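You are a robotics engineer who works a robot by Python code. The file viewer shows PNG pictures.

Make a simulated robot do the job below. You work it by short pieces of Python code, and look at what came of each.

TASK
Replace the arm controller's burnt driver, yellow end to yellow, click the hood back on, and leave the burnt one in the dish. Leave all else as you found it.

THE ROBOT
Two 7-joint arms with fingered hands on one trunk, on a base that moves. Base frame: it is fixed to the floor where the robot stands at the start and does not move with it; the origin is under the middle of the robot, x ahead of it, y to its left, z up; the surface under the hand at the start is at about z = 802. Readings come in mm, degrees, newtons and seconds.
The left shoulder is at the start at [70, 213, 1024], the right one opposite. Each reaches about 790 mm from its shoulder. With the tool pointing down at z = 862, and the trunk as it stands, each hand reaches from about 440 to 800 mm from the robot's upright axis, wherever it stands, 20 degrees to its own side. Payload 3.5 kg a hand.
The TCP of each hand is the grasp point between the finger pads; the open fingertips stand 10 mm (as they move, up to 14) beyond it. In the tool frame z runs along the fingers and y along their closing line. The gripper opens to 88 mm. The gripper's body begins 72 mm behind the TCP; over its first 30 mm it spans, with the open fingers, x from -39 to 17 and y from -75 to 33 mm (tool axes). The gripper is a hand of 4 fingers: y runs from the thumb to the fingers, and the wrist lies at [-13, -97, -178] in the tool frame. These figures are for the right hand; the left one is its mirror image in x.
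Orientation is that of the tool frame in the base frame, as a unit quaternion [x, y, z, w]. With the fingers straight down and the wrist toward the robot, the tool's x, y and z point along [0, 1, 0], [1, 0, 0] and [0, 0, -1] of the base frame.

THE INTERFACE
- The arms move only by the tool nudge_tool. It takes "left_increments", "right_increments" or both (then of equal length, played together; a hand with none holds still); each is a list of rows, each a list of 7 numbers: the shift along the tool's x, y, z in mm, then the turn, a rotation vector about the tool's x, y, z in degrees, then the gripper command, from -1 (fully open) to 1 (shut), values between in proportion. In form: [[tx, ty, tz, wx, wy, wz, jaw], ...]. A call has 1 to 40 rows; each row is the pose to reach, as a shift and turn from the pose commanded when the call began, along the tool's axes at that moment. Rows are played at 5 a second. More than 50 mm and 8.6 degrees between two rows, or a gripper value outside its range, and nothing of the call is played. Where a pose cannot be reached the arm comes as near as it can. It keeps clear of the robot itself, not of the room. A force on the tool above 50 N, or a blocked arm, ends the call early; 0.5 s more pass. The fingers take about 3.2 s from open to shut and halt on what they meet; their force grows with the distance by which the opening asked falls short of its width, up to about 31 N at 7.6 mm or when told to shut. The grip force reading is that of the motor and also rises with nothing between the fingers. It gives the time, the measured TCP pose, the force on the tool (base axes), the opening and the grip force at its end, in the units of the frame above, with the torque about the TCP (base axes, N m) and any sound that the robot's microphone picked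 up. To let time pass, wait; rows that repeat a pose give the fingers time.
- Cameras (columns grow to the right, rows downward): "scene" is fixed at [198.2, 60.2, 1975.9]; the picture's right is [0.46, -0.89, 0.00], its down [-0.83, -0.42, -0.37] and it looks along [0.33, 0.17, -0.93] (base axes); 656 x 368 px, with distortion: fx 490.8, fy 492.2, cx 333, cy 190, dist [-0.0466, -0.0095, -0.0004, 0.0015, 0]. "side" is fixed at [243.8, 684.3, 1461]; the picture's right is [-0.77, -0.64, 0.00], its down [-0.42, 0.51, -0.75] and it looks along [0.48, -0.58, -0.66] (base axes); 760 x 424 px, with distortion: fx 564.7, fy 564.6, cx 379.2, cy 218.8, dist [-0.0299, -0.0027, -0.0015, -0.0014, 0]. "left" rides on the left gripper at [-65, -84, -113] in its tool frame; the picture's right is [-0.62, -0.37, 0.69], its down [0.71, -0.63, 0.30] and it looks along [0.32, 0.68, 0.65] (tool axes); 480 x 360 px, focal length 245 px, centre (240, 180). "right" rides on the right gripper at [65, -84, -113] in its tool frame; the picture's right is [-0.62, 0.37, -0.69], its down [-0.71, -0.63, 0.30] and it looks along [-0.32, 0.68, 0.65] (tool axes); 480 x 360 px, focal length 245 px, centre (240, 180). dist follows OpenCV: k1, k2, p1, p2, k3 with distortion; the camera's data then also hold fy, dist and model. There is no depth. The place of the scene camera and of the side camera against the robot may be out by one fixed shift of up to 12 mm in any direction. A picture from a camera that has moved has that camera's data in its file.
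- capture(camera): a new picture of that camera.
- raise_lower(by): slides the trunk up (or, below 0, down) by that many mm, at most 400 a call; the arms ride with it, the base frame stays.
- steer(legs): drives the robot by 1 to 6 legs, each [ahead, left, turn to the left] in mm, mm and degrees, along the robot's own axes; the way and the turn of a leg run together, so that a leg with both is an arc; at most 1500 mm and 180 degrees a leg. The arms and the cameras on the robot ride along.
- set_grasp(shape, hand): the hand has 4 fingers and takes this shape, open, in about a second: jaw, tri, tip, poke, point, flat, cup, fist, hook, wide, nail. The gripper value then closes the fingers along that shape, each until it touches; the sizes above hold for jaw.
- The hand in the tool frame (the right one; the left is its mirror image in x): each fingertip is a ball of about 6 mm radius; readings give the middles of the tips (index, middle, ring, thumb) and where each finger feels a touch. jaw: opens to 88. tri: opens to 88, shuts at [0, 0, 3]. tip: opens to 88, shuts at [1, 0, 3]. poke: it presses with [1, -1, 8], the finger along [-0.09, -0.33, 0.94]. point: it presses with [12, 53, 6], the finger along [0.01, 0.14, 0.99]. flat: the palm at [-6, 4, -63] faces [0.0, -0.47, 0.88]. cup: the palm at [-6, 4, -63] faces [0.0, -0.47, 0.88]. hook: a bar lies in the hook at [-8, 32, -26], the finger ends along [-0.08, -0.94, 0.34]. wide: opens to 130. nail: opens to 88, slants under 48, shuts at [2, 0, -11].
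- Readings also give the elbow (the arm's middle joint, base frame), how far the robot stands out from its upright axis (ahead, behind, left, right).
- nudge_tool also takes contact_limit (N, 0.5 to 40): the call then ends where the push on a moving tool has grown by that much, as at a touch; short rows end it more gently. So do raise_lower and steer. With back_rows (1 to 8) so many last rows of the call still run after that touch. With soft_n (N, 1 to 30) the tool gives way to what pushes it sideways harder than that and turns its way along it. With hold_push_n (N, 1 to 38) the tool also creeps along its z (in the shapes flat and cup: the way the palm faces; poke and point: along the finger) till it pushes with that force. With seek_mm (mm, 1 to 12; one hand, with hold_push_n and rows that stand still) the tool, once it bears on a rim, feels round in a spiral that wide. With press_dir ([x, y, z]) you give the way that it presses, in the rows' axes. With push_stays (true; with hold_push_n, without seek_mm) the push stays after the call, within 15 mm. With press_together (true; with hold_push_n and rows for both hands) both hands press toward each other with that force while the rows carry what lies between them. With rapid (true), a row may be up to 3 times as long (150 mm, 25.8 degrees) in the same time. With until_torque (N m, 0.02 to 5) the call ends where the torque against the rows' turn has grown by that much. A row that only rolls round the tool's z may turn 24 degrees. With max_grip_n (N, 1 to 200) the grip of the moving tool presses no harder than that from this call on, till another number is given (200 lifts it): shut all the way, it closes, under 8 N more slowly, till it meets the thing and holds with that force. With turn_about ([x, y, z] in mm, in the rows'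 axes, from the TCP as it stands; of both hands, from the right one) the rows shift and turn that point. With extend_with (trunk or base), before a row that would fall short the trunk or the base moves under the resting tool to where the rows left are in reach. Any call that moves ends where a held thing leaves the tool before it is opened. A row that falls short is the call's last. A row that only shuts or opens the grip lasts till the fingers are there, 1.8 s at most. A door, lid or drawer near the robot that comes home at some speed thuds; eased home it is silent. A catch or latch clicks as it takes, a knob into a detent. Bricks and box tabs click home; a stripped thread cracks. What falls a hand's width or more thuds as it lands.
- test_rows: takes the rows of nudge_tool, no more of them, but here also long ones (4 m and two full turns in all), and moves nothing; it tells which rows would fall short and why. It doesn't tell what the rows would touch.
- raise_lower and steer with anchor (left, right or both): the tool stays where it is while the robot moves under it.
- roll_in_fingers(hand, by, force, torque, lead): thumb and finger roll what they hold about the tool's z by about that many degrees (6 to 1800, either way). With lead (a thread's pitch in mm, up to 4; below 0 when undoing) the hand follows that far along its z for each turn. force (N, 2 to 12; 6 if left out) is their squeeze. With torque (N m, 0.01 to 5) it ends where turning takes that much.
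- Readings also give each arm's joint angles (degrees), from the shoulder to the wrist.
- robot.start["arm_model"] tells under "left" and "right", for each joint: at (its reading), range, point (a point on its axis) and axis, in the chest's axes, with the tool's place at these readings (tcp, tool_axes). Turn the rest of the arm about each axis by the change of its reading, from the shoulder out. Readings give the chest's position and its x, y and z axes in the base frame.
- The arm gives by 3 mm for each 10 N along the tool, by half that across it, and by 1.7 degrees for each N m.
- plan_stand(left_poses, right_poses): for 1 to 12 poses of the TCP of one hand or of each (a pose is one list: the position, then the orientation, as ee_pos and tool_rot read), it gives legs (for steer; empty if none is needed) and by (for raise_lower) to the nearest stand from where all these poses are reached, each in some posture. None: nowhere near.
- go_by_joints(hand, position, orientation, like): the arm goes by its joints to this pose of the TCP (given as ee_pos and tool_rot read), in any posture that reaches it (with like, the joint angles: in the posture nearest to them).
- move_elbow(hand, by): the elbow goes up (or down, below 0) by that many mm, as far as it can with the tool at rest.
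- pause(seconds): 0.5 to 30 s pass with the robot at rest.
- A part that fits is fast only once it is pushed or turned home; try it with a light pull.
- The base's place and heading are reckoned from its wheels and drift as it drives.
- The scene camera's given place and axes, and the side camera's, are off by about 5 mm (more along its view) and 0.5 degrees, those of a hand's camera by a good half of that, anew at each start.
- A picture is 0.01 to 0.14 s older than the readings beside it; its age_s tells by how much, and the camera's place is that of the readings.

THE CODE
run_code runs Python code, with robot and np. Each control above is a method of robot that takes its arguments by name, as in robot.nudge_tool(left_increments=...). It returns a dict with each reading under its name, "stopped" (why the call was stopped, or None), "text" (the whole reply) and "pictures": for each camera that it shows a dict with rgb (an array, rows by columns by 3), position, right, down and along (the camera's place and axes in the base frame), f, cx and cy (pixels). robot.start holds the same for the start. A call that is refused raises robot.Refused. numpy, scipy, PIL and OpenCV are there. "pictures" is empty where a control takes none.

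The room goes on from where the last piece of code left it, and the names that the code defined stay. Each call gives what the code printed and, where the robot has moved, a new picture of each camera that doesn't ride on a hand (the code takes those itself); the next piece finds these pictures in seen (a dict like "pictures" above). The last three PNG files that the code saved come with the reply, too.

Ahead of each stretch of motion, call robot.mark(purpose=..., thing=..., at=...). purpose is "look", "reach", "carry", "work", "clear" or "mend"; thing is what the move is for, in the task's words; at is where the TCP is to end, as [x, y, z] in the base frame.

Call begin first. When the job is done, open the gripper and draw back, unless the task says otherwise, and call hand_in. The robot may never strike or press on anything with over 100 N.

Request:
begin()

```text
The code runs in /workdir/runs/start0.
time: 0.0
left_ee_pos: [371.0, 406.1, 1050.6]
left_tool_rot: [0.707, 0.707, -0.002, 0.0]
left_contact_force: [-0.3, -0.5, 0.3]
left_torque: [0.02, -0.02, 0.04]
left_finger_gap: 87.4
left_grip_force: 0.0
left_shape: jaw
left_fingertips: [[-4.9, 49.5, 2.1], [9.0, 50.0, 2.6], [23.5, 50.1, 0.0], [0.3, -50.2, 1.0]]
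left_joint angles: [169.8, -7.4, -67.7, 115.1, -56.9, -31.7, -18.7]
left_elbow: [134.7, 201.8, 1311.6]
right_ee_pos: [559.5, 51.8, 1051.4]
right_tool_rot: [0.707, 0.707, -0.001, 0.0]
right_contact_force: [0.2, 0.4, 0.8]
right_torque: [-0.02, 0.02, -0.03]
right_finger_gap: 87.7
right_grip_force: 0.1
right_shape: jaw
right_fingertips: [[5.0, 48.8, 1.9], [-8.5, 50.7, 3.2], [-22.9, 50.2, 0.0], [0.2, -50.7, 1.6]]
right_joint angles: [150.8, -15.8, 40.5, 68.1, 41.9, -40.3, 1.5]
right_elbow: [225.2, -112.0, 1256.1]
trunk travel left (down, up): [-587.0, 253.0]
robot x, y, heading: [-2.5, 0.2, -0.0]
stands out: [623.0, 265.0, 465.0, 277.0]
chest position: [2.0, 1.9, 1024.4]
chest axes: [[1.0, 0.0, -0.0024], [0.0, 1.0, -0.0014], [0.0024, 0.0014, 1.0]]
at 0 s; pictures: scene, side
```

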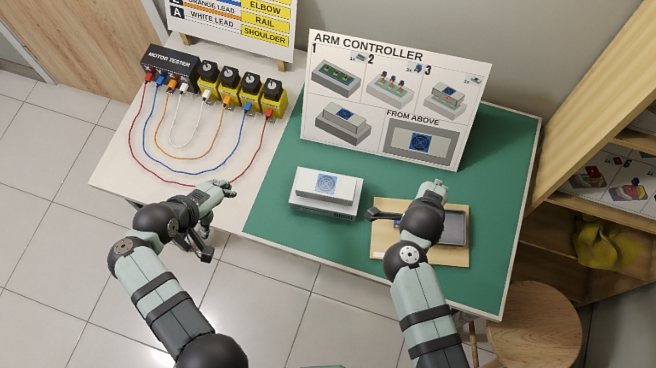

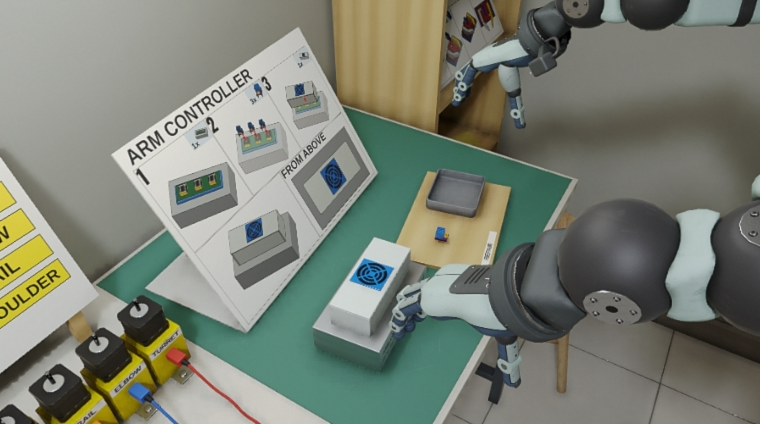

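```python
from PIL import Image
import cv2, json
print(robot.start.keys())
print(robot.start['arm_model'])
P={}
for c in ['scene','side','left','right']:
    r=robot.capture(camera=c)
    P[c]=r['pictures'][c]
    print(c,{k:v for k,v in P[c].items() if k!='rgb'})
def save(p,name,box=None,s=3):
    im=Image.fromarray(np.array(p['rgb'] if isinstance(p,dict) else p).astype(np.uint8))
    if box: im=im.crop(box)
    im=im.resize((int(im.width*s),int(im.height*s)),Image.BICUBIC)
    im.save(name)
save(P['scene'],'a.png',(280,20,500,280),5)
save(P['side'],'b.png',(100,20,540,390),3)
save(np.hstack([P['left']['rgb'],P['right']['rgb']]),'c.png',None,2)
```

```text
dict_keys(['stopped', 'text', 'time', 'left_ee_pos', 'left_tool_rot', 'left_contact_force', 'left_torque', 'left_finger_gap', 'left_grip_force', 'left_shape', 'left_fingertips', 'left_joint angles', 'left_elbow', 'right_ee_pos', 'right_tool_rot', 'right_contact_force', 'right_torque', 'right_finger_gap', 'right_grip_force', 'right_shape', 'right_fingertips', 'right_joint angles', 'right_elbow', 'trunk travel left (down, up)', 'robot x, y, heading', 'stands out', 'chest position', 'chest axes', 'pictures', 'arm_model'])
{'left': {'at': [169.81, -7.42, -67.74, 115.14, -56.91, -31.69, -18.72], 'range': [[-66.0, 170.0], [-23.0, 147.0], [-147.0, 147.0], [2.0, 144.0], [-84.0, 84.0], [-115.0, 115.0], [-172.0, 172.0]], 'point': [[67.6, 144.0, 0.5], [67.6, 211.5, 0.6], [82.9, 199.9, 87.0], [130.0, 199.5, 290.2], [202.1, 403.8, 235.1], [268.0, 416.0, 207.9], [301.2, 416.1, 164.1]], 'axis': [[0.0, -1.0, -0.0014], [-0.9846, -0.0002, 0.1745], [-0.1731, 0.1305, -0.9762], [-0.9027, 0.3753, 0.2102], [0.324, 0.2716, 0.9062], [0.2557, -0.9474, 0.1926], [-0.6048, -0.0014, 0.7963]], 'slides': [False, False, False, False, False, False, False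], 'tcp': [365.5, 403.7, 30.4], 'tool_axes': [[-0.0001, 1.0, 0.0017], [1.0, 0.0001, 0.0038], [0.0038, 0.0017, -1.0]]}, 'right': {'at': [150.82, -15.77, 40.47, 68.06, 41.94, -40.28, 1.48], 'range': [[-66.0, 170.0], [-23.0, 147.0], [-147.0, 147.0], [2.0, 144.0], [-84.0, 84.0], [-115.0, 115.0], [-172.0, 172.0]], 'point': [[67.6, -146.8, 0.1], [67.6, -214.3, 0.0], [108.9, -190.3, 74.5], [222.2, -116.3, 233.3], [386.2, 35.1, 223.8], [456.8, 36.4, 208.1], [490.0, 36.5, 164.3]], 'axis': [[0.0, -1.0, -0.0014], [0.8743, 0.0007, -0.4855], [0.4672, 0.2707, 0.8417], [-0.6678, 0.7319, 0.1353], [-0.2168, -0.0174, -0.9761], [0.0209, -0.9997, 0.0131], [0.6044, 0.0022, -0.7967]], 'slides': [False, False, False, False, False, False, False], 'tcp': [554.3, 49.5, 30.6], 'tool_axes': [[-0.0003, 1.0, 0.0025], [1.0, 0.0003, 0.0032], [0.0032, 0.0025, -1.0]]}}
scene {'position': array([ 198.2,   60.2, 1975.9]), 'right': array([ 0.4558, -0.8901,  0.    ]), 'down': array([-0.8263, -0.4232, -0.3717]), 'along': array([ 0.3309,  0.1694, -0.9283]), 'f': 490.8, 'cx': 333.0, 'cy': 190.0, 'fy': 492.2, 'dist': array([-0.0466, -0.0095, -0.0004,  0.0015,  0.    ]), 'model': 'radial', 'age_s': 0.074}
side {'position': array([ 243.8,  684.3, 1461. ]), 'right': array([-0.7684, -0.64  ,  0.    ]), 'down': array([-0.4228,  0.5077, -0.7506]), 'along': array([ 0.4804, -0.5768, -0.6607]), 'f': 564.7, 'cx': 379.2, 'cy': 218.8, 'fy': 564.6, 'dist': array([-0.0299, -0.0027, -0.0015, -0.0014,  0.    ]), 'model': 'radial', 'age_s': 0.089}
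left {'position': array([ 287.5,  342.2, 1165.6]), 'right': array([-0.368 , -0.6208, -0.6923]), 'down': array([-0.6305,  0.7138, -0.3049]), 'along': array([ 0.6834,  0.3243, -0.6541]), 'f': 245.0, 'cx': 240.0, 'cy': 180.0, 'age_s': 0.09}
right {'position': array([ 473.6,  117.6, 1164.9]), 'right': array([ 0.3695, -0.6196,  0.6925]), 'down': array([-0.6296, -0.715 , -0.3038]), 'along': array([ 0.6834, -0.3238, -0.6543]), 'f': 245.0, 'cx': 240.0, 'cy': 180.0, 'age_s': 0.085}
at 0 s; pictures: a.png, b.png, c.png
```

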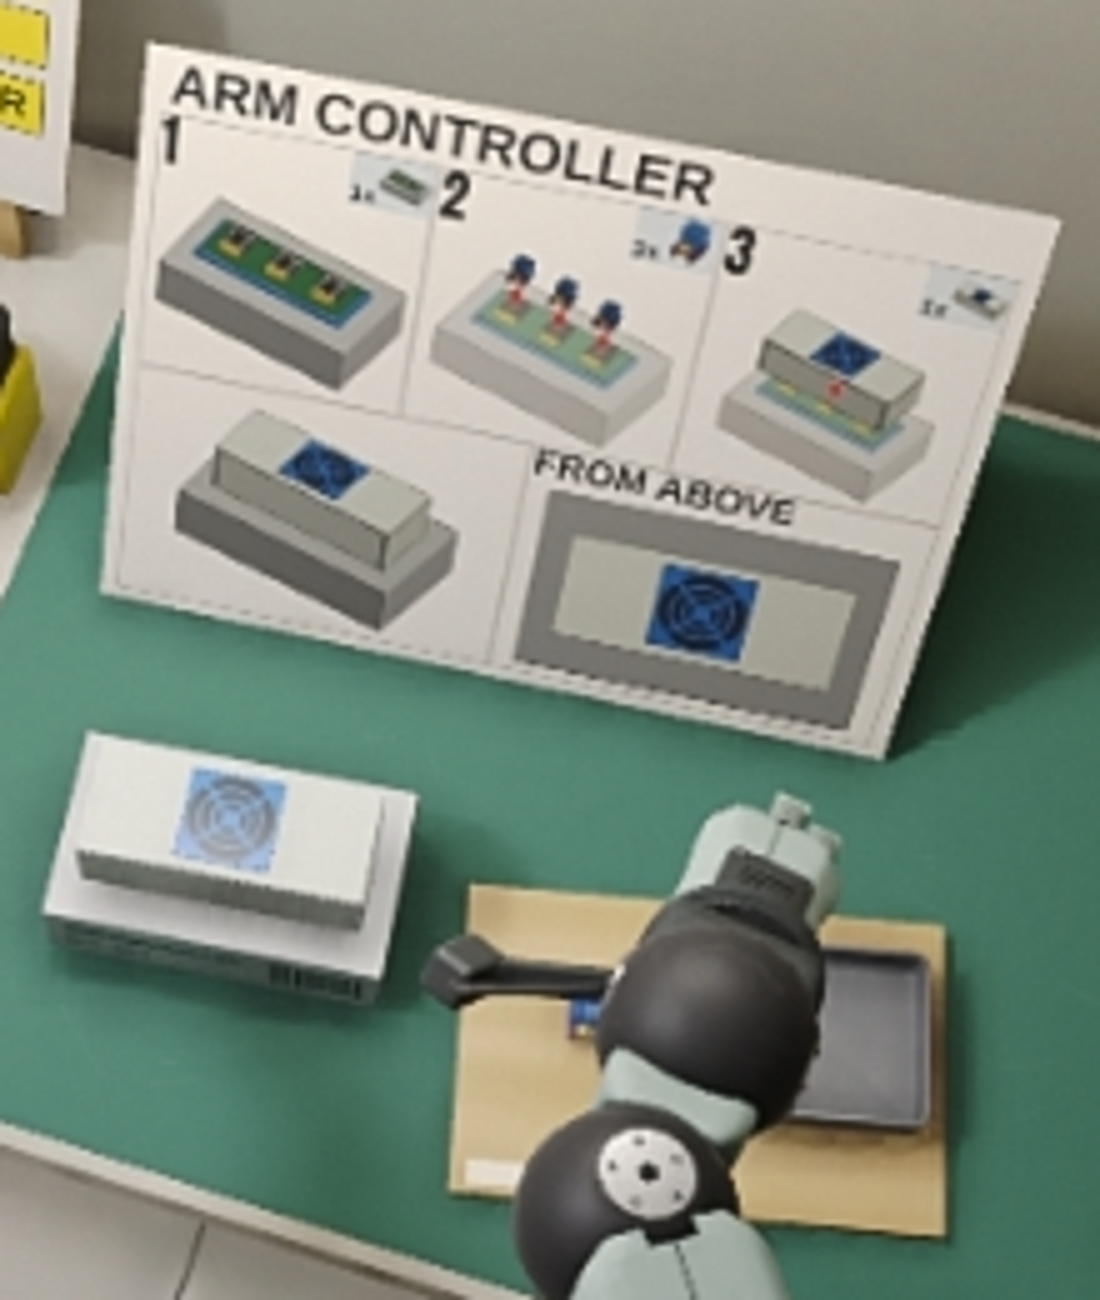

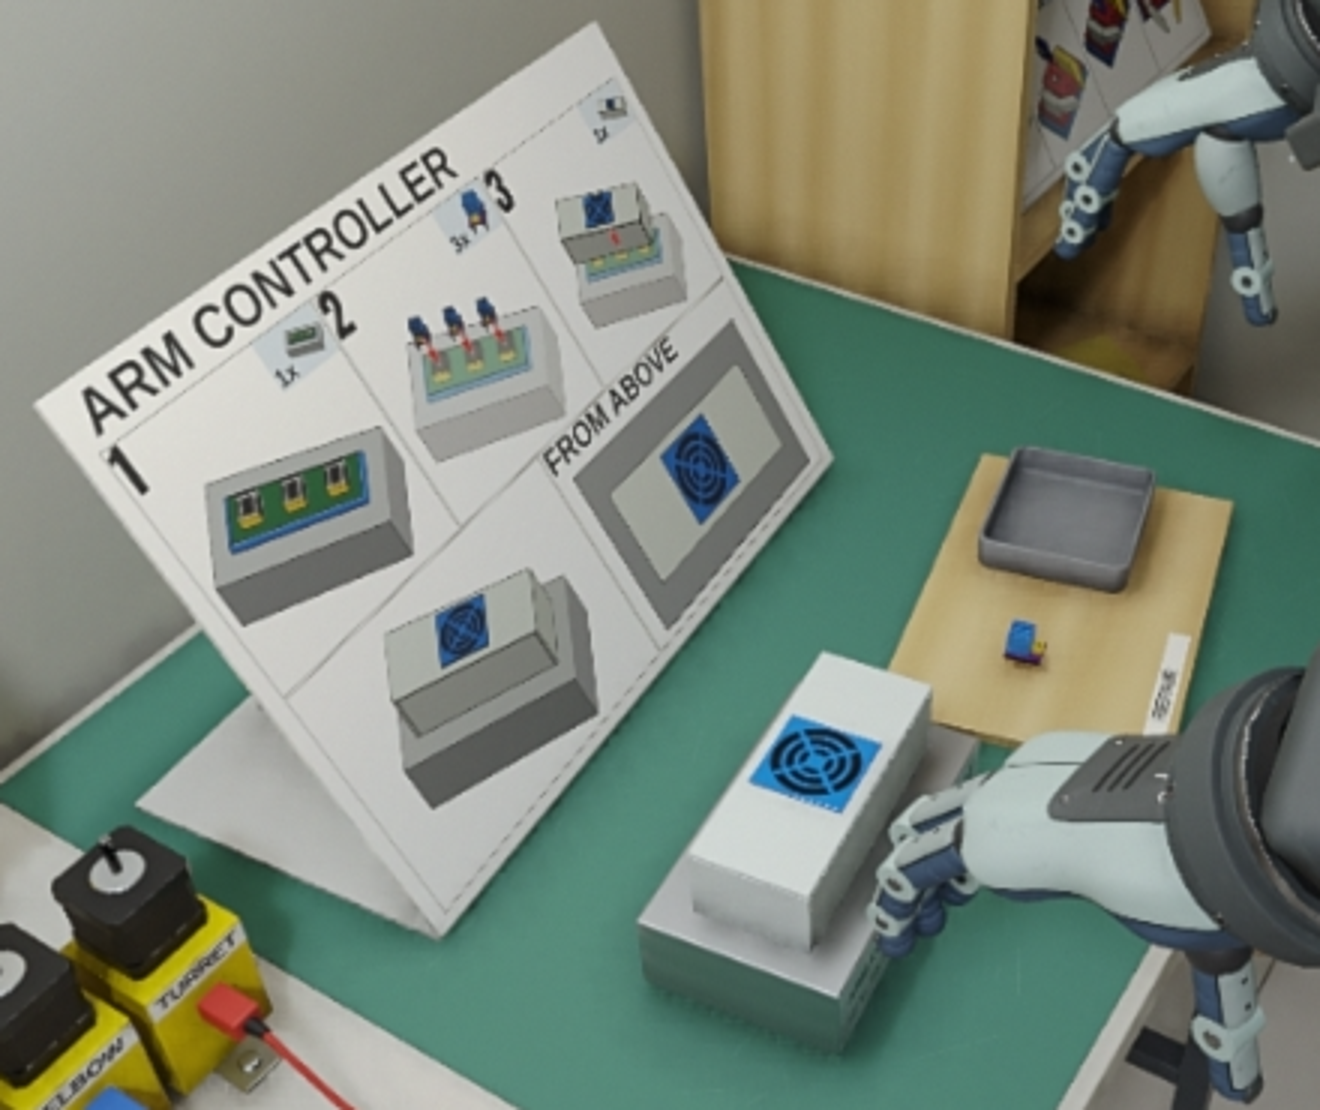

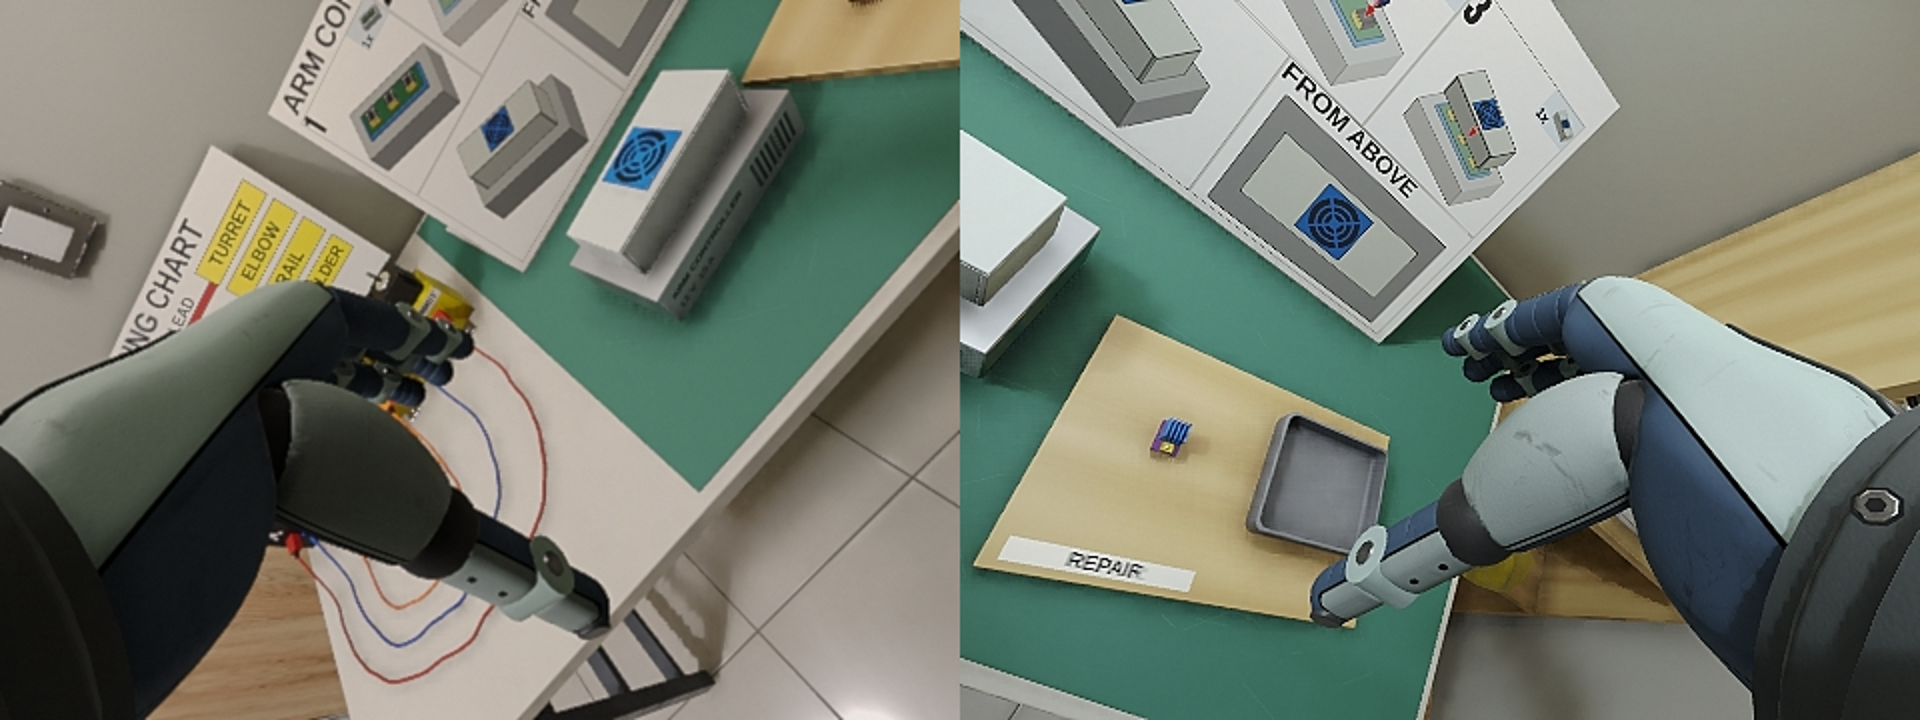

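```python
from PIL import ImageDraw
def zoom(p,box,s=8,step=10,marks=None):
    rgb=p['rgb'] if isinstance(p,dict) else p
    im=Image.fromarray(np.array(rgb).astype(np.uint8)).crop(box)
    im=im.resize((int(im.width*s),int(im.height*s)),Image.BICUBIC)
    d=ImageDraw.Draw(im)
    for x in range((box[0]//step+1)*step,box[2],step):
        X=(x-box[0]+0.5)*s
        d.line([(X,0),(X,10)],fill=(255,0,0)); d.text((X+2,10),str(x),fill=(255,0,0))
    for y in range((box[1]//step+1)*step,box[3],step):
        Y=(y-box[1]+0.5)*s
        d.line([(0,Y),(10,Y)],fill=(255,0,0)); d.text((12,Y-4),str(y),fill=(255,0,0))
    if marks is not None:
        for m in marks:
            X=(m[0]-box[0]+0.5)*s;Y=(m[1]-box[1]+0.5)*s
            d.line([(X-5,Y),(X+5,Y)],fill=(255,0,255));d.line([(X,Y-5),(X,Y+5)],fill=(255,0,255))
    return im
def K(p): return np.array([[p['f'],0,p['cx']],[0,p.get('fy',p['f']),p['cy']],[0,0,1]])
def ray(p,u,v):
    if 'dist' in p:
        x,y=cv2.undistortPoints(np.array([[[u,v]]],float),K(p),np.array(p['dist']))[0,0]
    else:
        x=(u-p['cx'])/p['f'];y=(v-p['cy'])/p['f']
    d=np.array(p['right'])*x+np.array(p['down'])*y+np.array(p['along'])
    return np.array(p['position'],float),d/np.linalg.norm(d)
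def onz(p,u,v,z):
    o,d=ray(p,u,v);return o+d*(z-o[2])/d[2]
def proj(p,X):
    q=np.array(X,float)-p['position']
    c=np.array([q@p['right'],q@p['down'],q@p['along']])
    return cv2.projectPoints(c.reshape(1,3),np.zeros(3),np.zeros(3),K(p),np.array(p.get('dist',np.zeros(5))))[0][0,0]
def tri(obs):
    A=np.zeros((3,3));b=np.zeros(3);rs=[]
    for p,u,v in obs:
        o,d=ray(p,u,v);M=np.eye(3)-np.outer(d,d);A+=M;b+=M@o;rs.append((o,M))
    X=np.linalg.solve(A,b)
    return X,[round(float(np.linalg.norm(M@(X-o))),1) for o,M in rs]
np.set_printoptions(precision=2,suppress=True)
zoom(P['scene'],(280,155,410,275),9).save('a.png')
zoom(P['side'],(300,200,470,385),7).save('b.png')
a=zoom(P['left'],(270,0,450,170),5);b=zoom(P['right'],(80,195,130,245),17)
im=Image.new('RGB',(a.width+b.width,a.height));im.paste(a,(0,0));im.paste(b,(a.width,0));im.save('c.png')
```

```text
at 0 s; pictures: a.png, b.png, c.png
```

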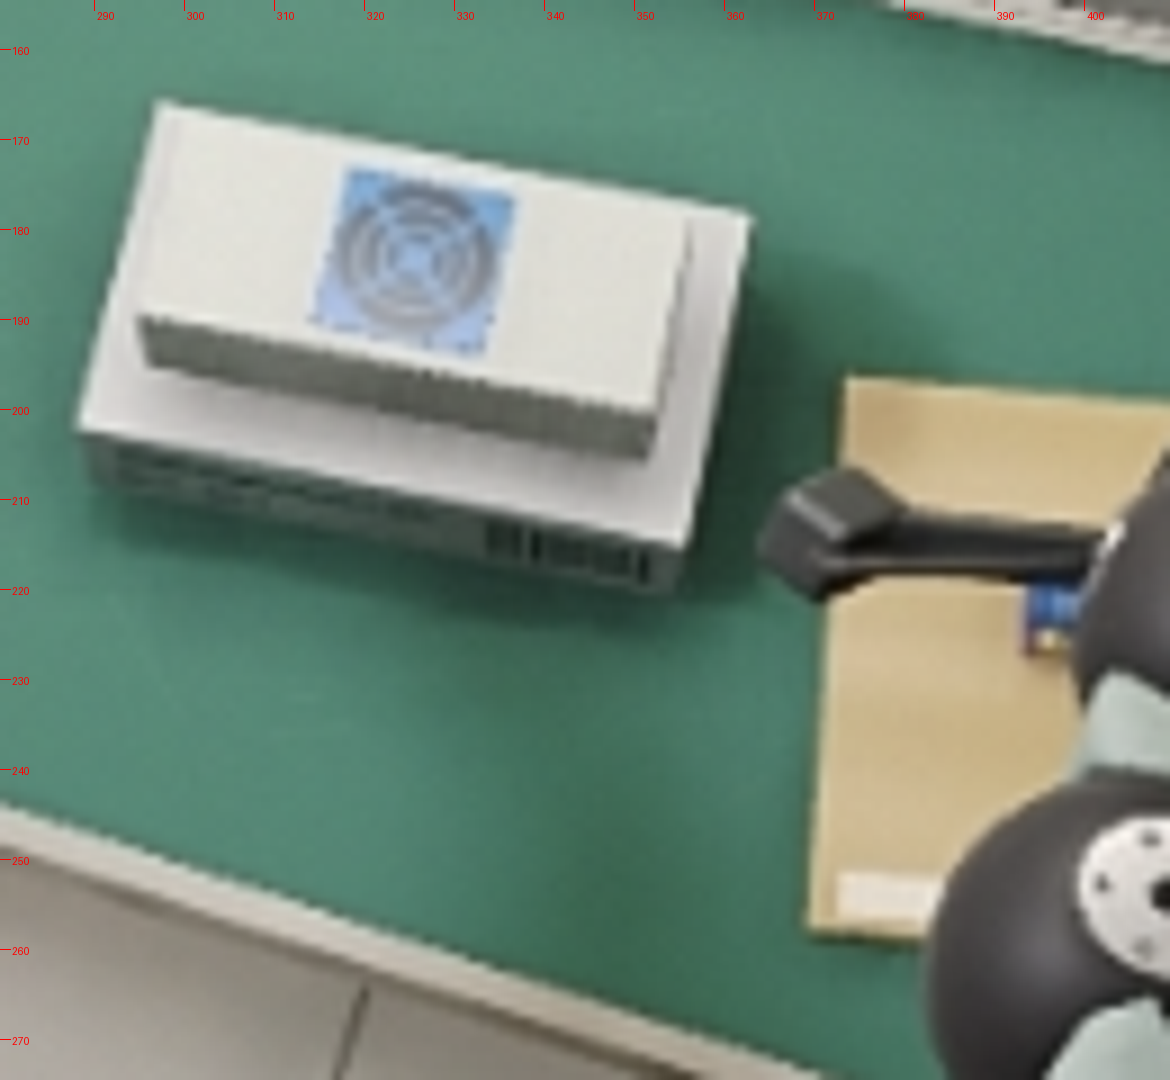

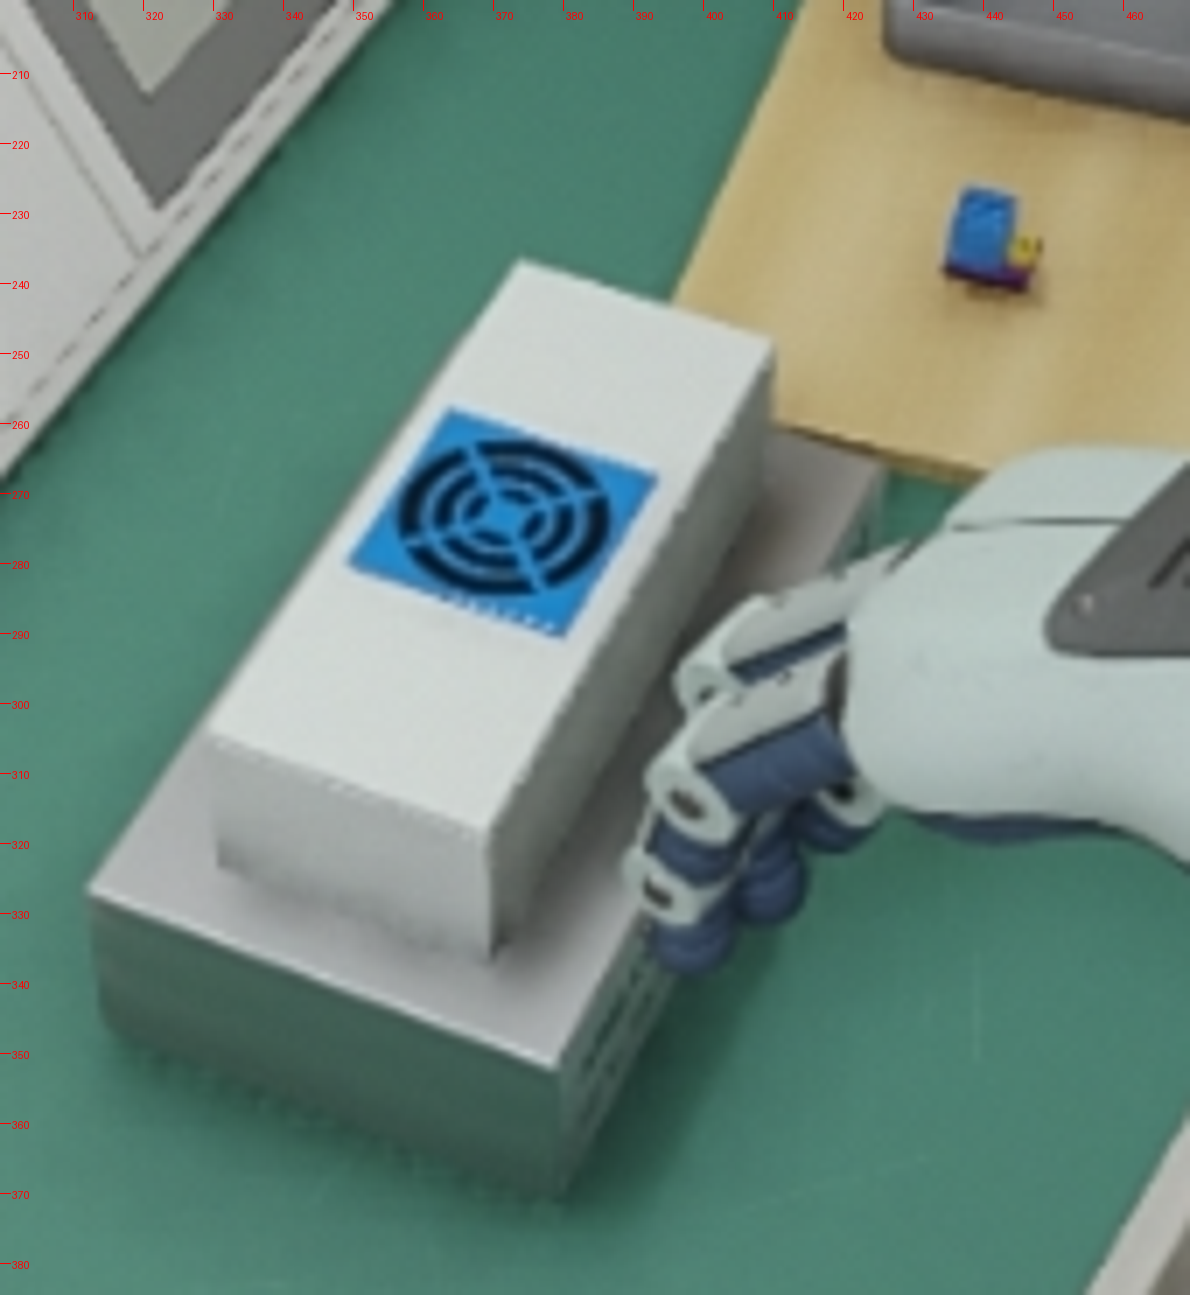

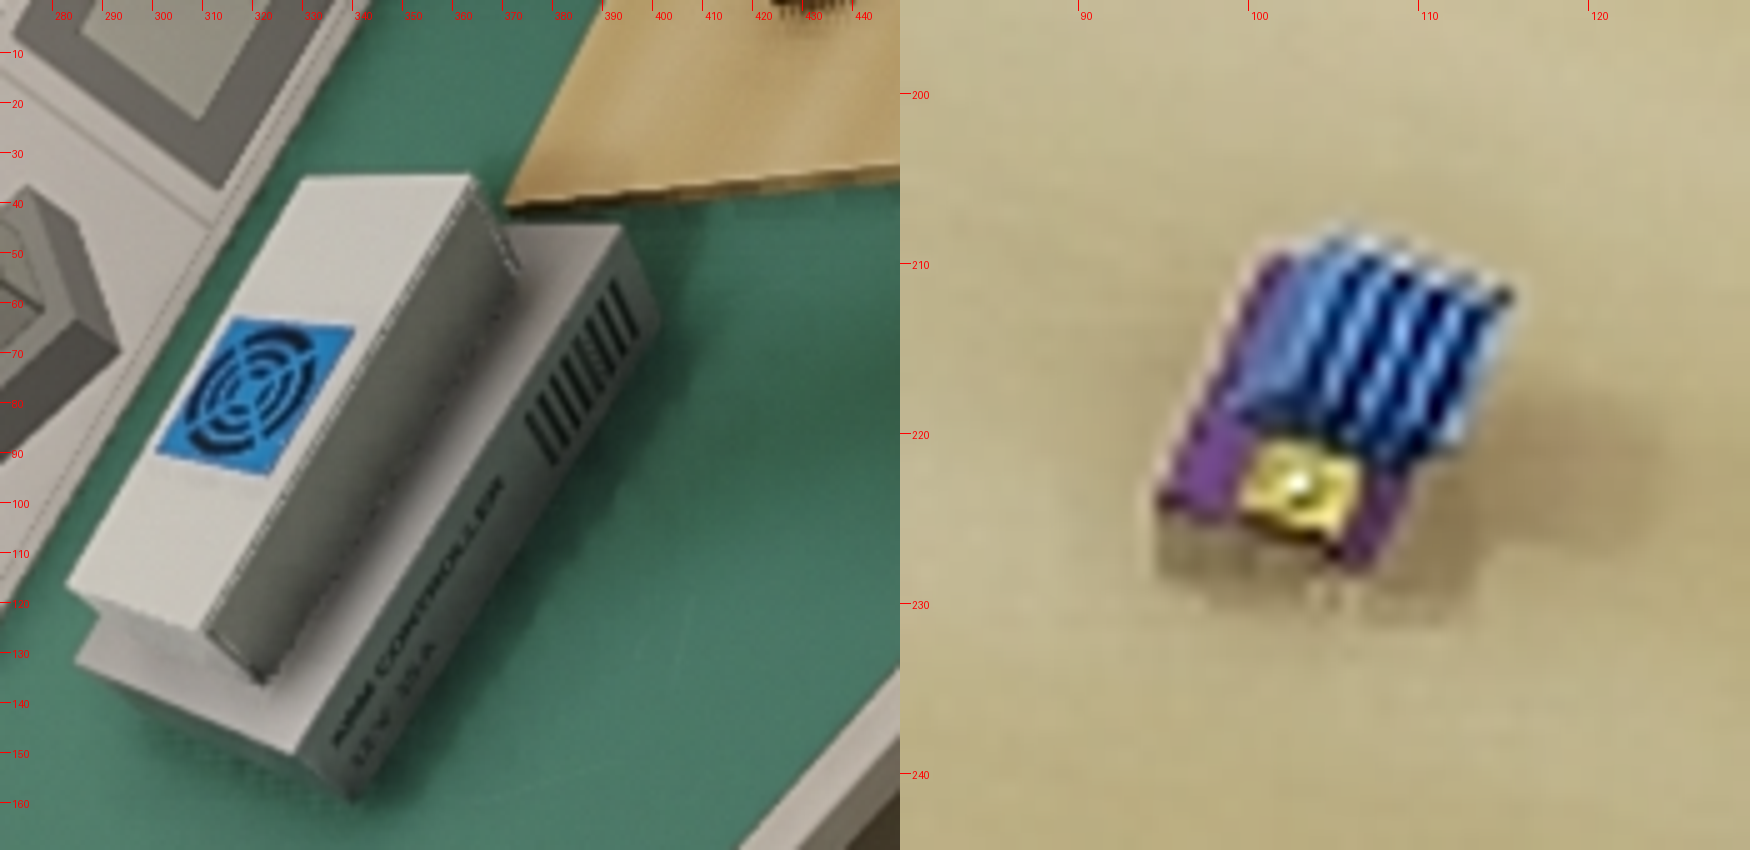

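```python
S,D,L,R=P['scene'],P['side'],P['left'],P['right']
def zs(x,y): return (S,280+x/9-.5,155+y/9-.5)
def zd(x,y): return (D,300+x/7-.5,200+y/7-.5)
def zl(x,y): return (L,270+x/5-.5,y/5-.5)
zoom(R,(0,50,130,200),8).save('a.png')
zoom(R,(0,150,240,330),5).save('b.png')
pts={
'hood_top_nearL':[zs(137,315),zd(488,830),zl(203,630)],
'hood_top_nearR':[zs(657,410),zd(773,342),zl(471,174)],
'hood_top_farR':[zs(692,210),zd(521,258),zl(303,177)],
'hood_top_farL':[zs(180,105),zd(211,733),zl(65,583)],
'hood_bot_nearL':[zs(148,365),zd(493,958),zl(262,686)],
'base_top_nearL':[zs(78,428),zd(556,1068),zl(295,753)],
'base_top_nearR':[zs(686,545),zd(880,463),zl(620,226)],
'base_top_farL':[zs(158,100),zd(87,888),zl(75,660)],
'base_bot_nearL':[zs(95,485),zd(560,1197),zl(353,802)],
'fan':[zs(415,259),zd(503,517),zl(254,392)],
'board_farL':[zs(846,378),zl(505,203),(R,79,157.5)],
'yellow':[zs(1048,640),zd(1024,246),(R,103,223)],
}
for k,v in pts.items():
    print(k,*tri(v),tri(v[:2])[0],tri(v[1:])[0])
```

```text
hood_top_nearL [546.15 339.51 885.86] [1.7, 1.7, 2.4] [545.83 340.74 888.82] [549.26 337.27 881.41]
hood_top_nearR [583.87 204.49 887.8 ] [1.5, 1.2, 2.5] [584.18 205.91 888.59] [588.92 199.42 881.23]
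hood_top_farR [638.46 220.68 890.07] [1.9, 1.3, 2.9] [638.43 222.39 891.72] [644.33 215.7  883.58]
hood_top_farL [602.07 356.65 888.72] [3.3, 0.7, 2.7] [601.27 358.19 891.72] [603.42 354.52 885.55]
hood_bot_nearL [546.03 339.74 848.25] [1.5, 1.1, 2.0] [545.88 340.61 850.82] [547.76 338.14 845.01]
base_top_nearL [522.59 348.68 843.83] [1.8, 1.3, 2.5] [522.46 349.87 846.65] [524.89 346.66 839.38]
base_top_nearR [566.92 185.62 847.45] [1.7, 1.7, 3.1] [567.47 187.22 848.52] [573.74 178.2  837.23]
base_top_farL [618.56 375.6  845.89] [2.0, 1.0, 2.4] [617.73 376.96 848.69] [621.95 373.68 841.52]
base_bot_nearL [522.4  347.92 801.3 ] [0.9, 1.0, 1.4] [522.4  348.54 802.92] [523.83 346.8  798.51]
fan [592.72 279.87 889.37] [2.2, 1.8, 3.3] [592.44 281.77 892.07] [598.58 275.39 882.2 ]
board_farL [641.11 169.63 810.65] [4.7, 0.7, 4.9] [642.22 171.21 812.53] [639.09 168.07 810.67]
yellow [593.12  88.16 824.42] [2.7, 3.3, 6.0] [595.39  89.84 825.77] [592.98  86.37 821.97]
at 0 s; pictures: a.png, b.png
```

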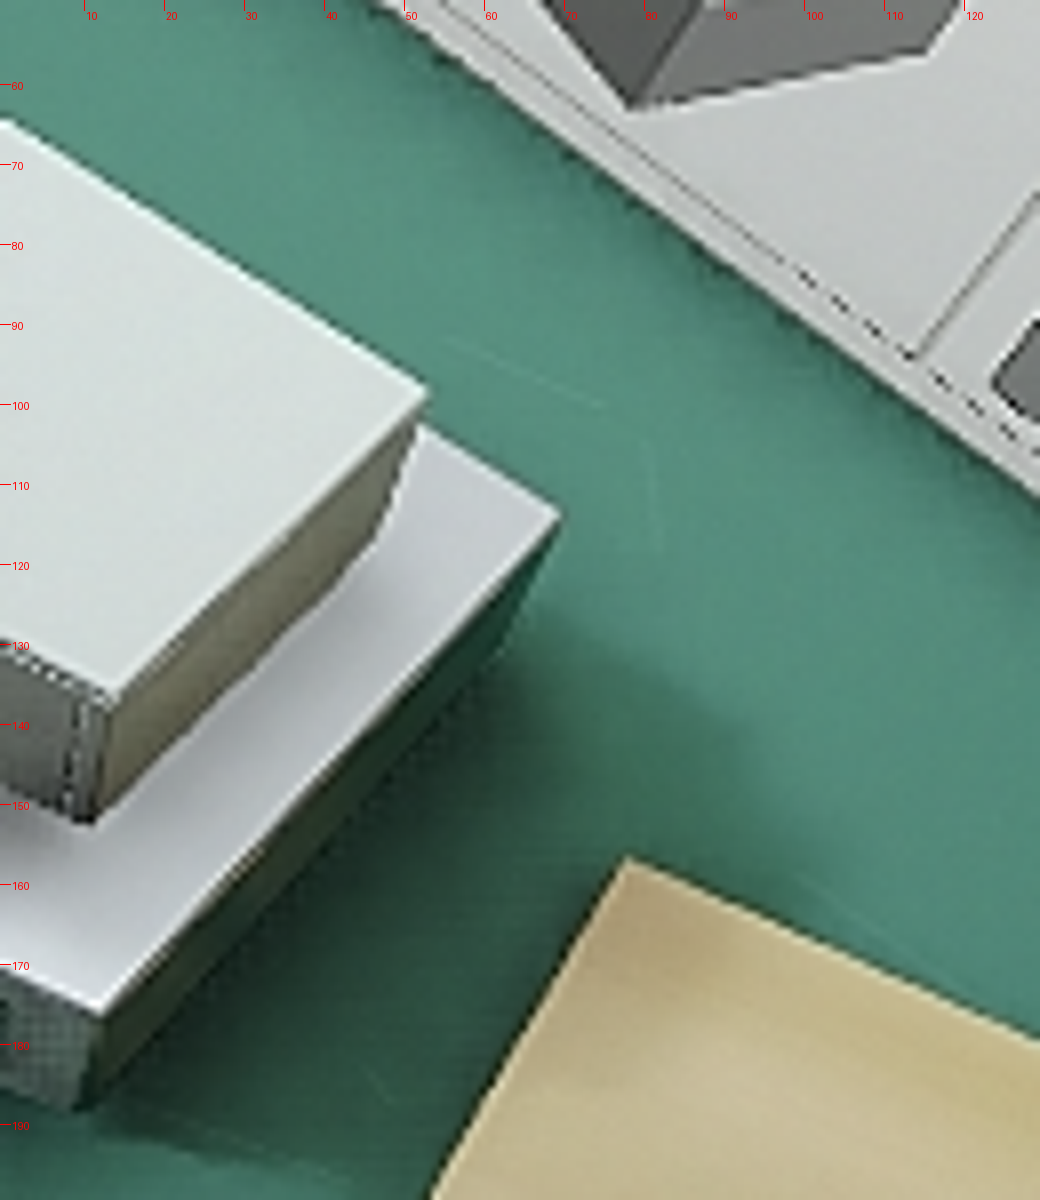

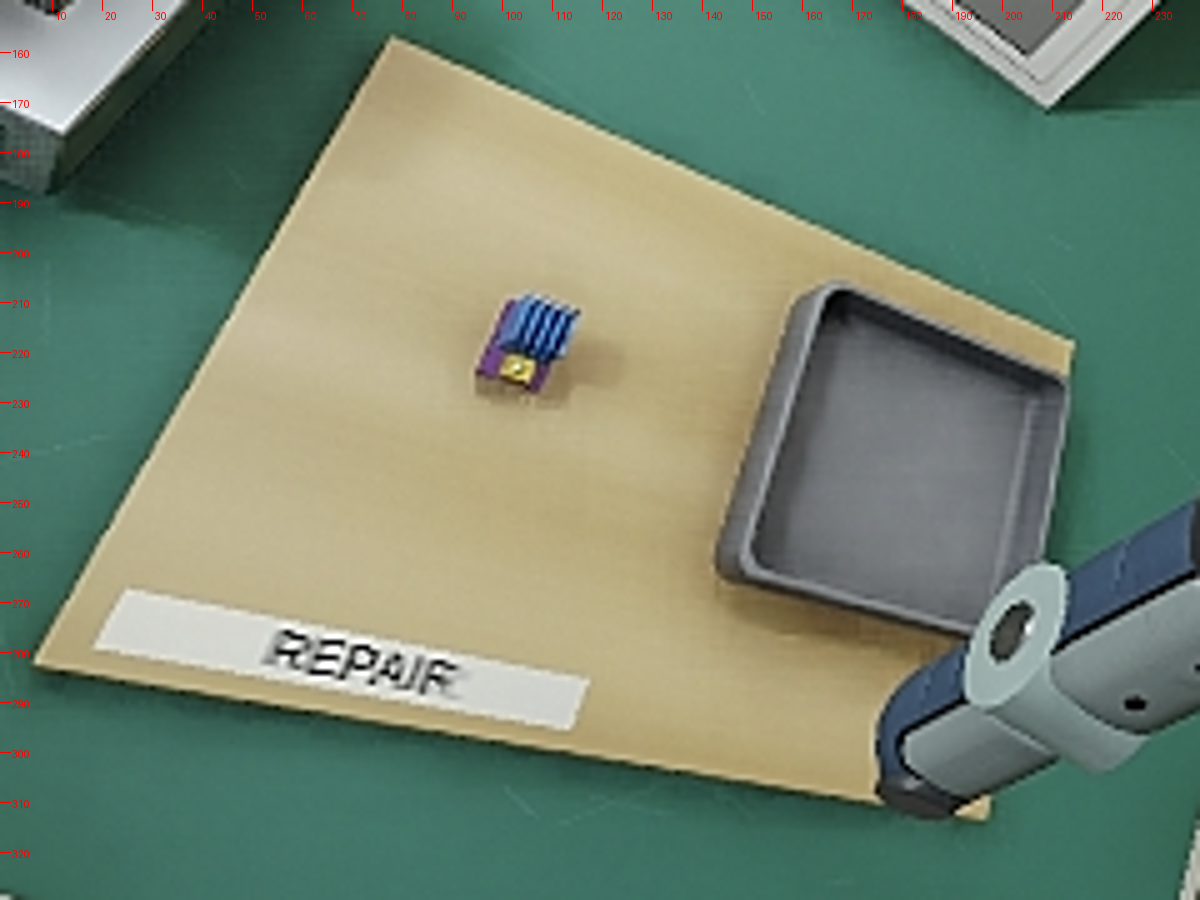

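```python
def zr(x,y): return (R,x/8-.5,50+y/8-.5)
ex={'hood_top_nearR':zr(112,697),'hood_top_farR':zr(430,389),'base_top_nearR':zr(101,1015),'board_farL':zr(627,856)}
for k,v in ex.items():
    l=[o for o in pts[k] if o[0] is L]
    print(k,tri(l+[v]),tri([o for o in pts[k] if o[0] is not R]+[v]))
print(tri([zs(753,216),zr(563,513)]))
print('board',onz(R,78,156.5,808),onz(R,6,282,808),onz(R,214,218,808),onz(R,197,312.5,808))
print('board scene',onz(S,373.5,196.5,810),onz(S,369.5,257.7,810),onz(S,469,205,810),onz(S,469,266,810))
print('sign bottom',onz(S,300.5,138,802),onz(S,457,171,802),tri([(S,309.5,28.5),(D,112,154.5),(L,134,57)]),tri([(S,492,63.5),(D,298.5,27),(R,329.5,53)]))
print('table',onz(S,242,231,802),onz(S,501,319,802),onz(S,88,183,802))
print('dish',onz(R,166,206,828),onz(R,146,264,828),onz(R,213,226,828))
print('drv',onz(R,103,223,822),onz(R,109,215,832))
from scipy.spatial.transform import Rotation as Rot
def Rdown(yaw):
    return Rot.from_euler('z',yaw,degrees=True).as_matrix()@np.array([[0,1,0],[1,0,0],[0,0,-1.]]).T
def q(Rm): return list(map(float,Rot.from_matrix(Rm).as_quat()))
print(robot.plan_stand(left_poses=[[592,280,868]+q(Rdown(15.3)),[592,280,950]+q(Rdown(15.3)),[500,450,830]+q(Rdown(15.3))],right_poses=[[592,280,868]+q(Rdown(15.3)),[580,320,868]+q(Rdown(15.3)),[600,90,825]+q(Rdown(22)),[630,-10,825]+q(Rdown(22))])['text'])
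print(robot.plan_stand(right_poses=[[592,280,868]+q(Rdown(105.3)),[580,320,868]+q(Rdown(105.3)),[600,90,825]+q(Rdown(112)),[630,-10,825]+q(Rdown(112))])['text'])
```

```text
hood_top_nearR (array([576.25, 202.73, 890.43]), [2.8, 2.8]) (array([581.55, 204.12, 887.5 ]), [3.3, 3.4, 1.6, 6.5])
hood_top_farR (array([631.59, 218.01, 890.73]), [2.8, 2.8]) (array([637.2 , 219.88, 888.28]), [3.6, 3.3, 2.0, 6.3])
base_top_nearR (array([560.6 , 183.34, 849.43]), [2.4, 2.4]) (array([565.  , 184.93, 847.14]), [3.3, 3.7, 1.6, 6.0])
board_farL (array([637.72, 169.24, 812.61]), [2.0, 2.0]) (array([640.49, 170.28, 811.69]), [4.4, 0.6, 4.2])
(array([679.37, 219.77, 803.84]), [1.2, 1.2])
board [638.19 168.5  808.  ] [490.52 110.25 808.  ] [725.32 -52.32 808.  ] [ 579.15 -110.83  808.  ]
board scene [644.96 173.09 810.  ] [497.01 113.64 810.  ] [734.49 -52.46 810.  ] [ 587.85 -109.8   810.  ]
sign bottom [710.61 420.9  802.  ] [812.46   9.4  802.  ] (array([ 855.12,  457.57, 1066.93]), [0.8, 1.0, 0.5]) (array([ 957.47,   44.58, 1064.44]), [3.3, 2.5, 3.7])
table [414.93 426.76 802.  ] [ 506.56 -225.06  802.  ] [340.36 857.01 802.  ]
dish [663.54  37.66 828.  ] [580.76   8.64 828.  ] [697.93 -49.11 828.  ]
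drv [588.32  85.4  822.  ] [597.   88.1 832. ]
legs: [[75.0, 150.0, 0.0]]
by: 0.0
legs: [[225.0, 150.0, 0.0]]
by: 0.0
at 0 s; pictures: scene, side
```

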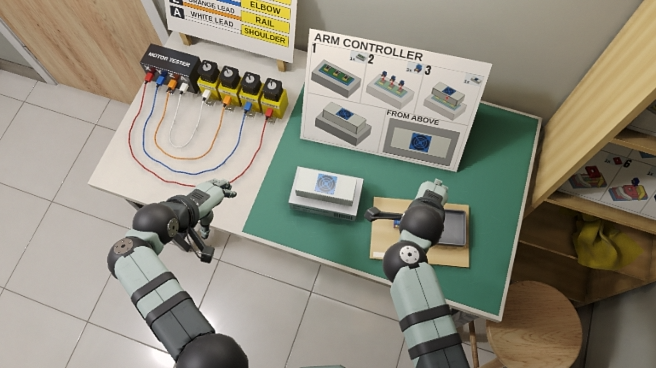

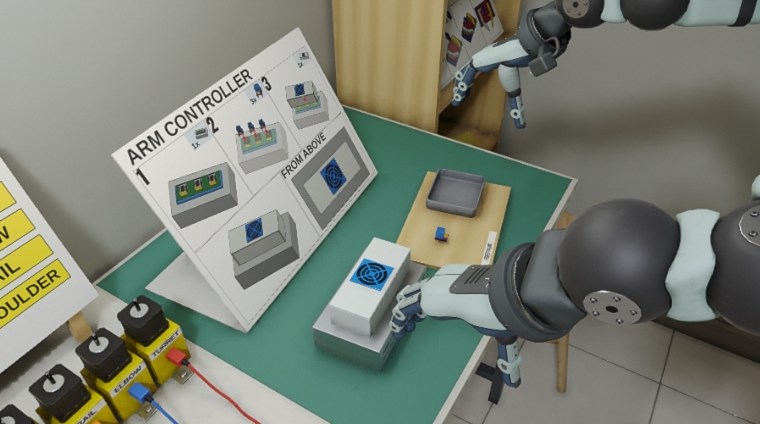

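```python
from scipy.optimize import least_squares
AM=robot.start['arm_model']
def fk(h,qq,full=False):
    m=AM[h];Rm=np.eye(3);t=np.zeros(3);ps=[]
    for i in range(7):
        a=np.array(m['axis'][i]);p=np.array(m['point'][i])
        ps.append(Rm@p+t)
        Ri=Rot.from_rotvec(a/np.linalg.norm(a)*np.radians(qq[i]-m['at'][i])).as_matrix()
        t=t+Rm@(p-Ri@p);Rm=Rm@Ri
    out=(Rm@np.array(m['tcp'])+t,Rm@np.array(m['tool_axes']).T)
    return out+(ps,) if full else out
def ik(h,pos,Rm,base=(0,0,0),dz=0,q0=None):
    m=AM[h];rg=np.array(m['range']);mid=rg.mean(1);half=(rg[:,1]-rg[:,0])/2
    Rb=Rot.from_euler('z',base[2],degrees=True).as_matrix()
    p=Rb.T@(np.array(pos)-np.array([base[0]+3,base[1]+2,1022+dz]));Rt=Rb.T@Rm
    def f(x):
        a,b=fk(h,x)
        return np.r_[a-p,Rot.from_matrix(b@Rt.T).as_rotvec()*300,0.5*((x-mid)/half)**3]
    r=least_squares(f,np.clip(m['at'] if q0 is None else q0,rg[:,0]+1,rg[:,1]-1),bounds=(rg[:,0],rg[:,1]))
    return r.x,np.linalg.norm(r.fun[:6]),np.min(half-abs(r.x-mid))
for base in [(0,0,0),(75,150,0),(40,60,15),(60,100,15),(30,0,25),(0,0,25)]:
  for dz in [0,-100]:
    print(base,dz)
    for h,pos,yaw in [('right',[580,318,868],15),('right',[602,243,868],15),('right',[596,88,828],22),('right',[640,-20,828],22),('left',[590,280,868],15),('left',[500,500,950],15)]:
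        x,e,mg=ik(h,pos,Rdown(yaw),base,dz);print('  ',h,pos,x.round(0),round(e,1),round(mg,1))
```

```text
(0, 0, 0) 0
   right [580, 318, 868] [ 84. -23. 115.  46.  57.  46. -66.] 103.3 0.0
   right [602, 243, 868] [ 82. -23. 129.  39.  56.  56. -82.] 56.9 0.0
   right [596, 88, 828] [108.  -5.  67.  65.  51.   2. -37.] 0.0 18.1
   right [640, -20, 828] [110.   9.  60.  69.  43.  -3. -45.] 0.0 31.8
   left [590, 280, 868] [133.  34.  38.  95.  49.   3. -19.] 0.0 35.2
   left [500, 500, 950] [141.   8. -60.  90. -49. -14.   2.] 0.0 28.7
(0, 0, 0) -100
   right [580, 318, 868] [112. -23.  91.  46.  63.  11. -36.] 115.0 0.0
   right [602, 243, 868] [117. -23.  79.  41.  62.  -3. -35.] 72.3 0.0
   right [596, 88, 828] [122.  -7.  62.  62.  52. -14. -33.] 0.0 15.5
   right [640, -20, 828] [122.   6.  57.  65.  46. -17. -42.] 0.0 29.0
   left [590, 280, 868] [144.  30.  36.  89.  54. -11. -22.] 0.0 26.0
   left [500, 500, 950] [149.   8. -62.  77. -54. -29.  11.] 0.0 20.7
(75, 150, 0) 0
   right [580, 318, 868] [120. -19.  69.  71.  61.  -0. -10.] 0.0 3.8
   right [602, 243, 868] [122.  -6.  65.  85.  56.   2. -11.] 0.0 17.2
   right [596, 88, 828] [121.  25.  57. 109.  45.  12. -30.] 0.0 34.7
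   right [640, -20, 828] [119.  41.  56. 101.  42.   5. -51.] 0.0 42.0
   left [590, 280, 868] [138.  14.  44. 113.  55.   4.  15.] 0.0 28.8
   left [500, 500, 950] [163. -14. -46. 129. -34.  -7.  -4.] 0.0 7.2
(75, 150, 0) -100
   right [580, 318, 868] [135. -20.  66.  65.  59. -19. -11.] 0.0 2.5
   right [602, 243, 868] [135.  -6.  65.  79.  57. -14. -13.] 0.0 16.6
   right [596, 88, 828] [133.  25.  61. 106.  51.  -3. -28.] 0.0 33.0
   right [640, -20, 828] [131.  38.  57.  98.  50.  -8. -49.] 0.0 34.4
   left [590, 280, 868] [149.  16.  48. 107.  60. -11.   7.] 0.0 20.7
   left [500, 500, 950] [165. -21. -58. 116. -50. -25.   6.] 0.0 2.0
(40, 60, 15) 0
   right [580, 318, 868] [116. -21.  59.  53.  62.  -8. -12.] 0.0 2.1
   right [602, 243, 868] [121.  -6.  57.  74.  57.  -3.  -8.] 0.0 17.4
   right [596, 88, 828] [125.  25.  50. 107.  47.  12. -18.] 0.0 36.6
   right [640, -20, 828] [123.  46.  51. 105.  46.  10. -41.] 0.0 37.6
   left [590, 280, 868] [126.  11.  51.  91.  51.   1. -10.] 0.0 33.5
   left [500, 500, 950] [156.   7. -16. 101. -12. -18. -10.] 0.0 14.4
(40, 60, 15) -100
   right [580, 318, 868] [125. -23.  62.  42.  69. -18. -21.] 4.5 0.0
   right [602, 243, 868] [133.  -8.  54.  68.  57. -19. -10.] 0.0 14.8
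   right [596, 88, 828] [137.  25.  54. 104.  53.  -3. -19.] 0.0 31.1
   right [640, -20, 828] [137.  43.  51. 101.  54.  -4. -39.] 0.0 30.1
   left [590, 280, 868] [137.   9.  51.  85.  54. -14. -14.] 0.0 30.3
   left [500, 500, 950] [157.  -4. -33.  89. -36. -31.   6.] 0.0 12.6
(60, 100, 15) 0
   right [580, 318, 868] [122. -12.  60.  75.  61.  -3.  -2.] 0.0 11.2
   right [602, 243, 868] [127.   1.  55.  90.  55.   0.  -1.] 0.0 24.2
   right [596, 88, 828] [127.  34.  50. 116.  49.  15. -20.] 0.0 27.6
   right [640, -20, 828] [124.  56.  53. 111.  50.  12. -46.] 0.0 33.1
   left [590, 280, 868] [128.   7.  53.  95.  53.   2.  -3.] 0.0 30.0
   left [500, 500, 950] [145.  49.  49. 107.  60.  -4. -35.] 0.0 23.8
(60, 100, 15) -100
   right [580, 318, 868] [135. -14.  57.  68.  60. -20.  -5.] 0.0 9.3
   right [602, 243, 868] [138.   0.  56.  84.  57. -15.  -6.] 0.0 23.4
   right [596, 88, 828] [140.  34.  54. 113.  56.  -0. -20.] 0.0 28.2
   right [640, -20, 828] [140.  52.  52. 107.  58.  -2. -43.] 0.0 25.8
   left [590, 280, 868] [140.   7.  54.  90.  56. -13.  -7.] 0.0 28.2
   left [500, 500, 950] [167.  -5. -23. 100. -24. -31.   1.] 0.0 3.4
(30, 0, 25) 0
   right [580, 318, 868] [115. -22.  45.  44.  59. -18.  -7.] 0.0 0.6
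   right [602, 243, 868] [121.  -5.  50.  70.  57.  -7.  -4.] 0.0 18.3
   right [596, 88, 828] [128.  26.  45. 108.  48.  12. -11.] 0.0 35.7
   right [640, -20, 828] [127.  50.  47. 108.  50.  13. -34.] 0.0 34.1
   left [590, 280, 868] [118.   5.  56.  73.  49.  -4. -27.] 0.0 28.0
   left [500, 500, 950] [131.  33.  46.  74.  46. -18. -51.] 0.0 37.9
(30, 0, 25) -100
   right [580, 318, 868] [126. -23.  43.  40.  61. -31. -11.] 9.5 0.0
   right [602, 243, 868] [133.  -8.  46.  63.  57. -23.  -7.] 0.0 14.8
   right [596, 88, 828] [140.  26.  48. 104.  54.  -3. -13.] 0.0 29.8
   right [640, -20, 828] [142.  46.  46. 105.  57.  -1. -32.] 0.0 26.7
   left [590, 280, 868] [130.   2.  53.  66.  51. -19. -27.] 0.0 24.5
   left [500, 500, 950] [140.  23.  38.  61.  47. -37. -52.] 0.0 30.2
(0, 0, 25) 0
   right [580, 318, 868] [111. -23.  42.  34.  58. -21. -13.] 4.7 0.0
   right [602, 243, 868] [118.  -5.  49.  61.  56.  -9. -10.] 0.0 17.7
   right [596, 88, 828] [125.  26.  45. 101.  47.   9. -16.] 0.0 37.5
   right [640, -20, 828] [125.  48.  47. 100.  47.  10. -38.] 0.0 36.5
   left [590, 280, 868] [114.  -0.  57.  60.  50.  -8. -32.] 0.0 22.6
   left [500, 500, 950] [128.  26.  44.  65.  43. -23. -51.] 0.0 41.0
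(0, 0, 25) -100
   right [580, 318, 868] [125. -23.  33.  39.  51. -37.  -6.] 15.7 0.0
   right [602, 243, 868] [129. -10.  41.  54.  55. -27. -11.] 0.0 12.9
   right [596, 88, 828] [137.  25.  47.  97.  52.  -4. -18.] 0.0 31.8
   right [640, -20, 828] [139.  44.  45.  97.  54.  -4. -37.] 0.0 29.5
   left [590, 280, 868] [126.  -5.  49.  52.  49. -26. -30.] 0.0 17.6
   left [500, 500, 950] [135.  16.  34.  50.  43. -43. -50.] 0.0 35.1
at 0 s; pictures: none, as the robot has not moved
```

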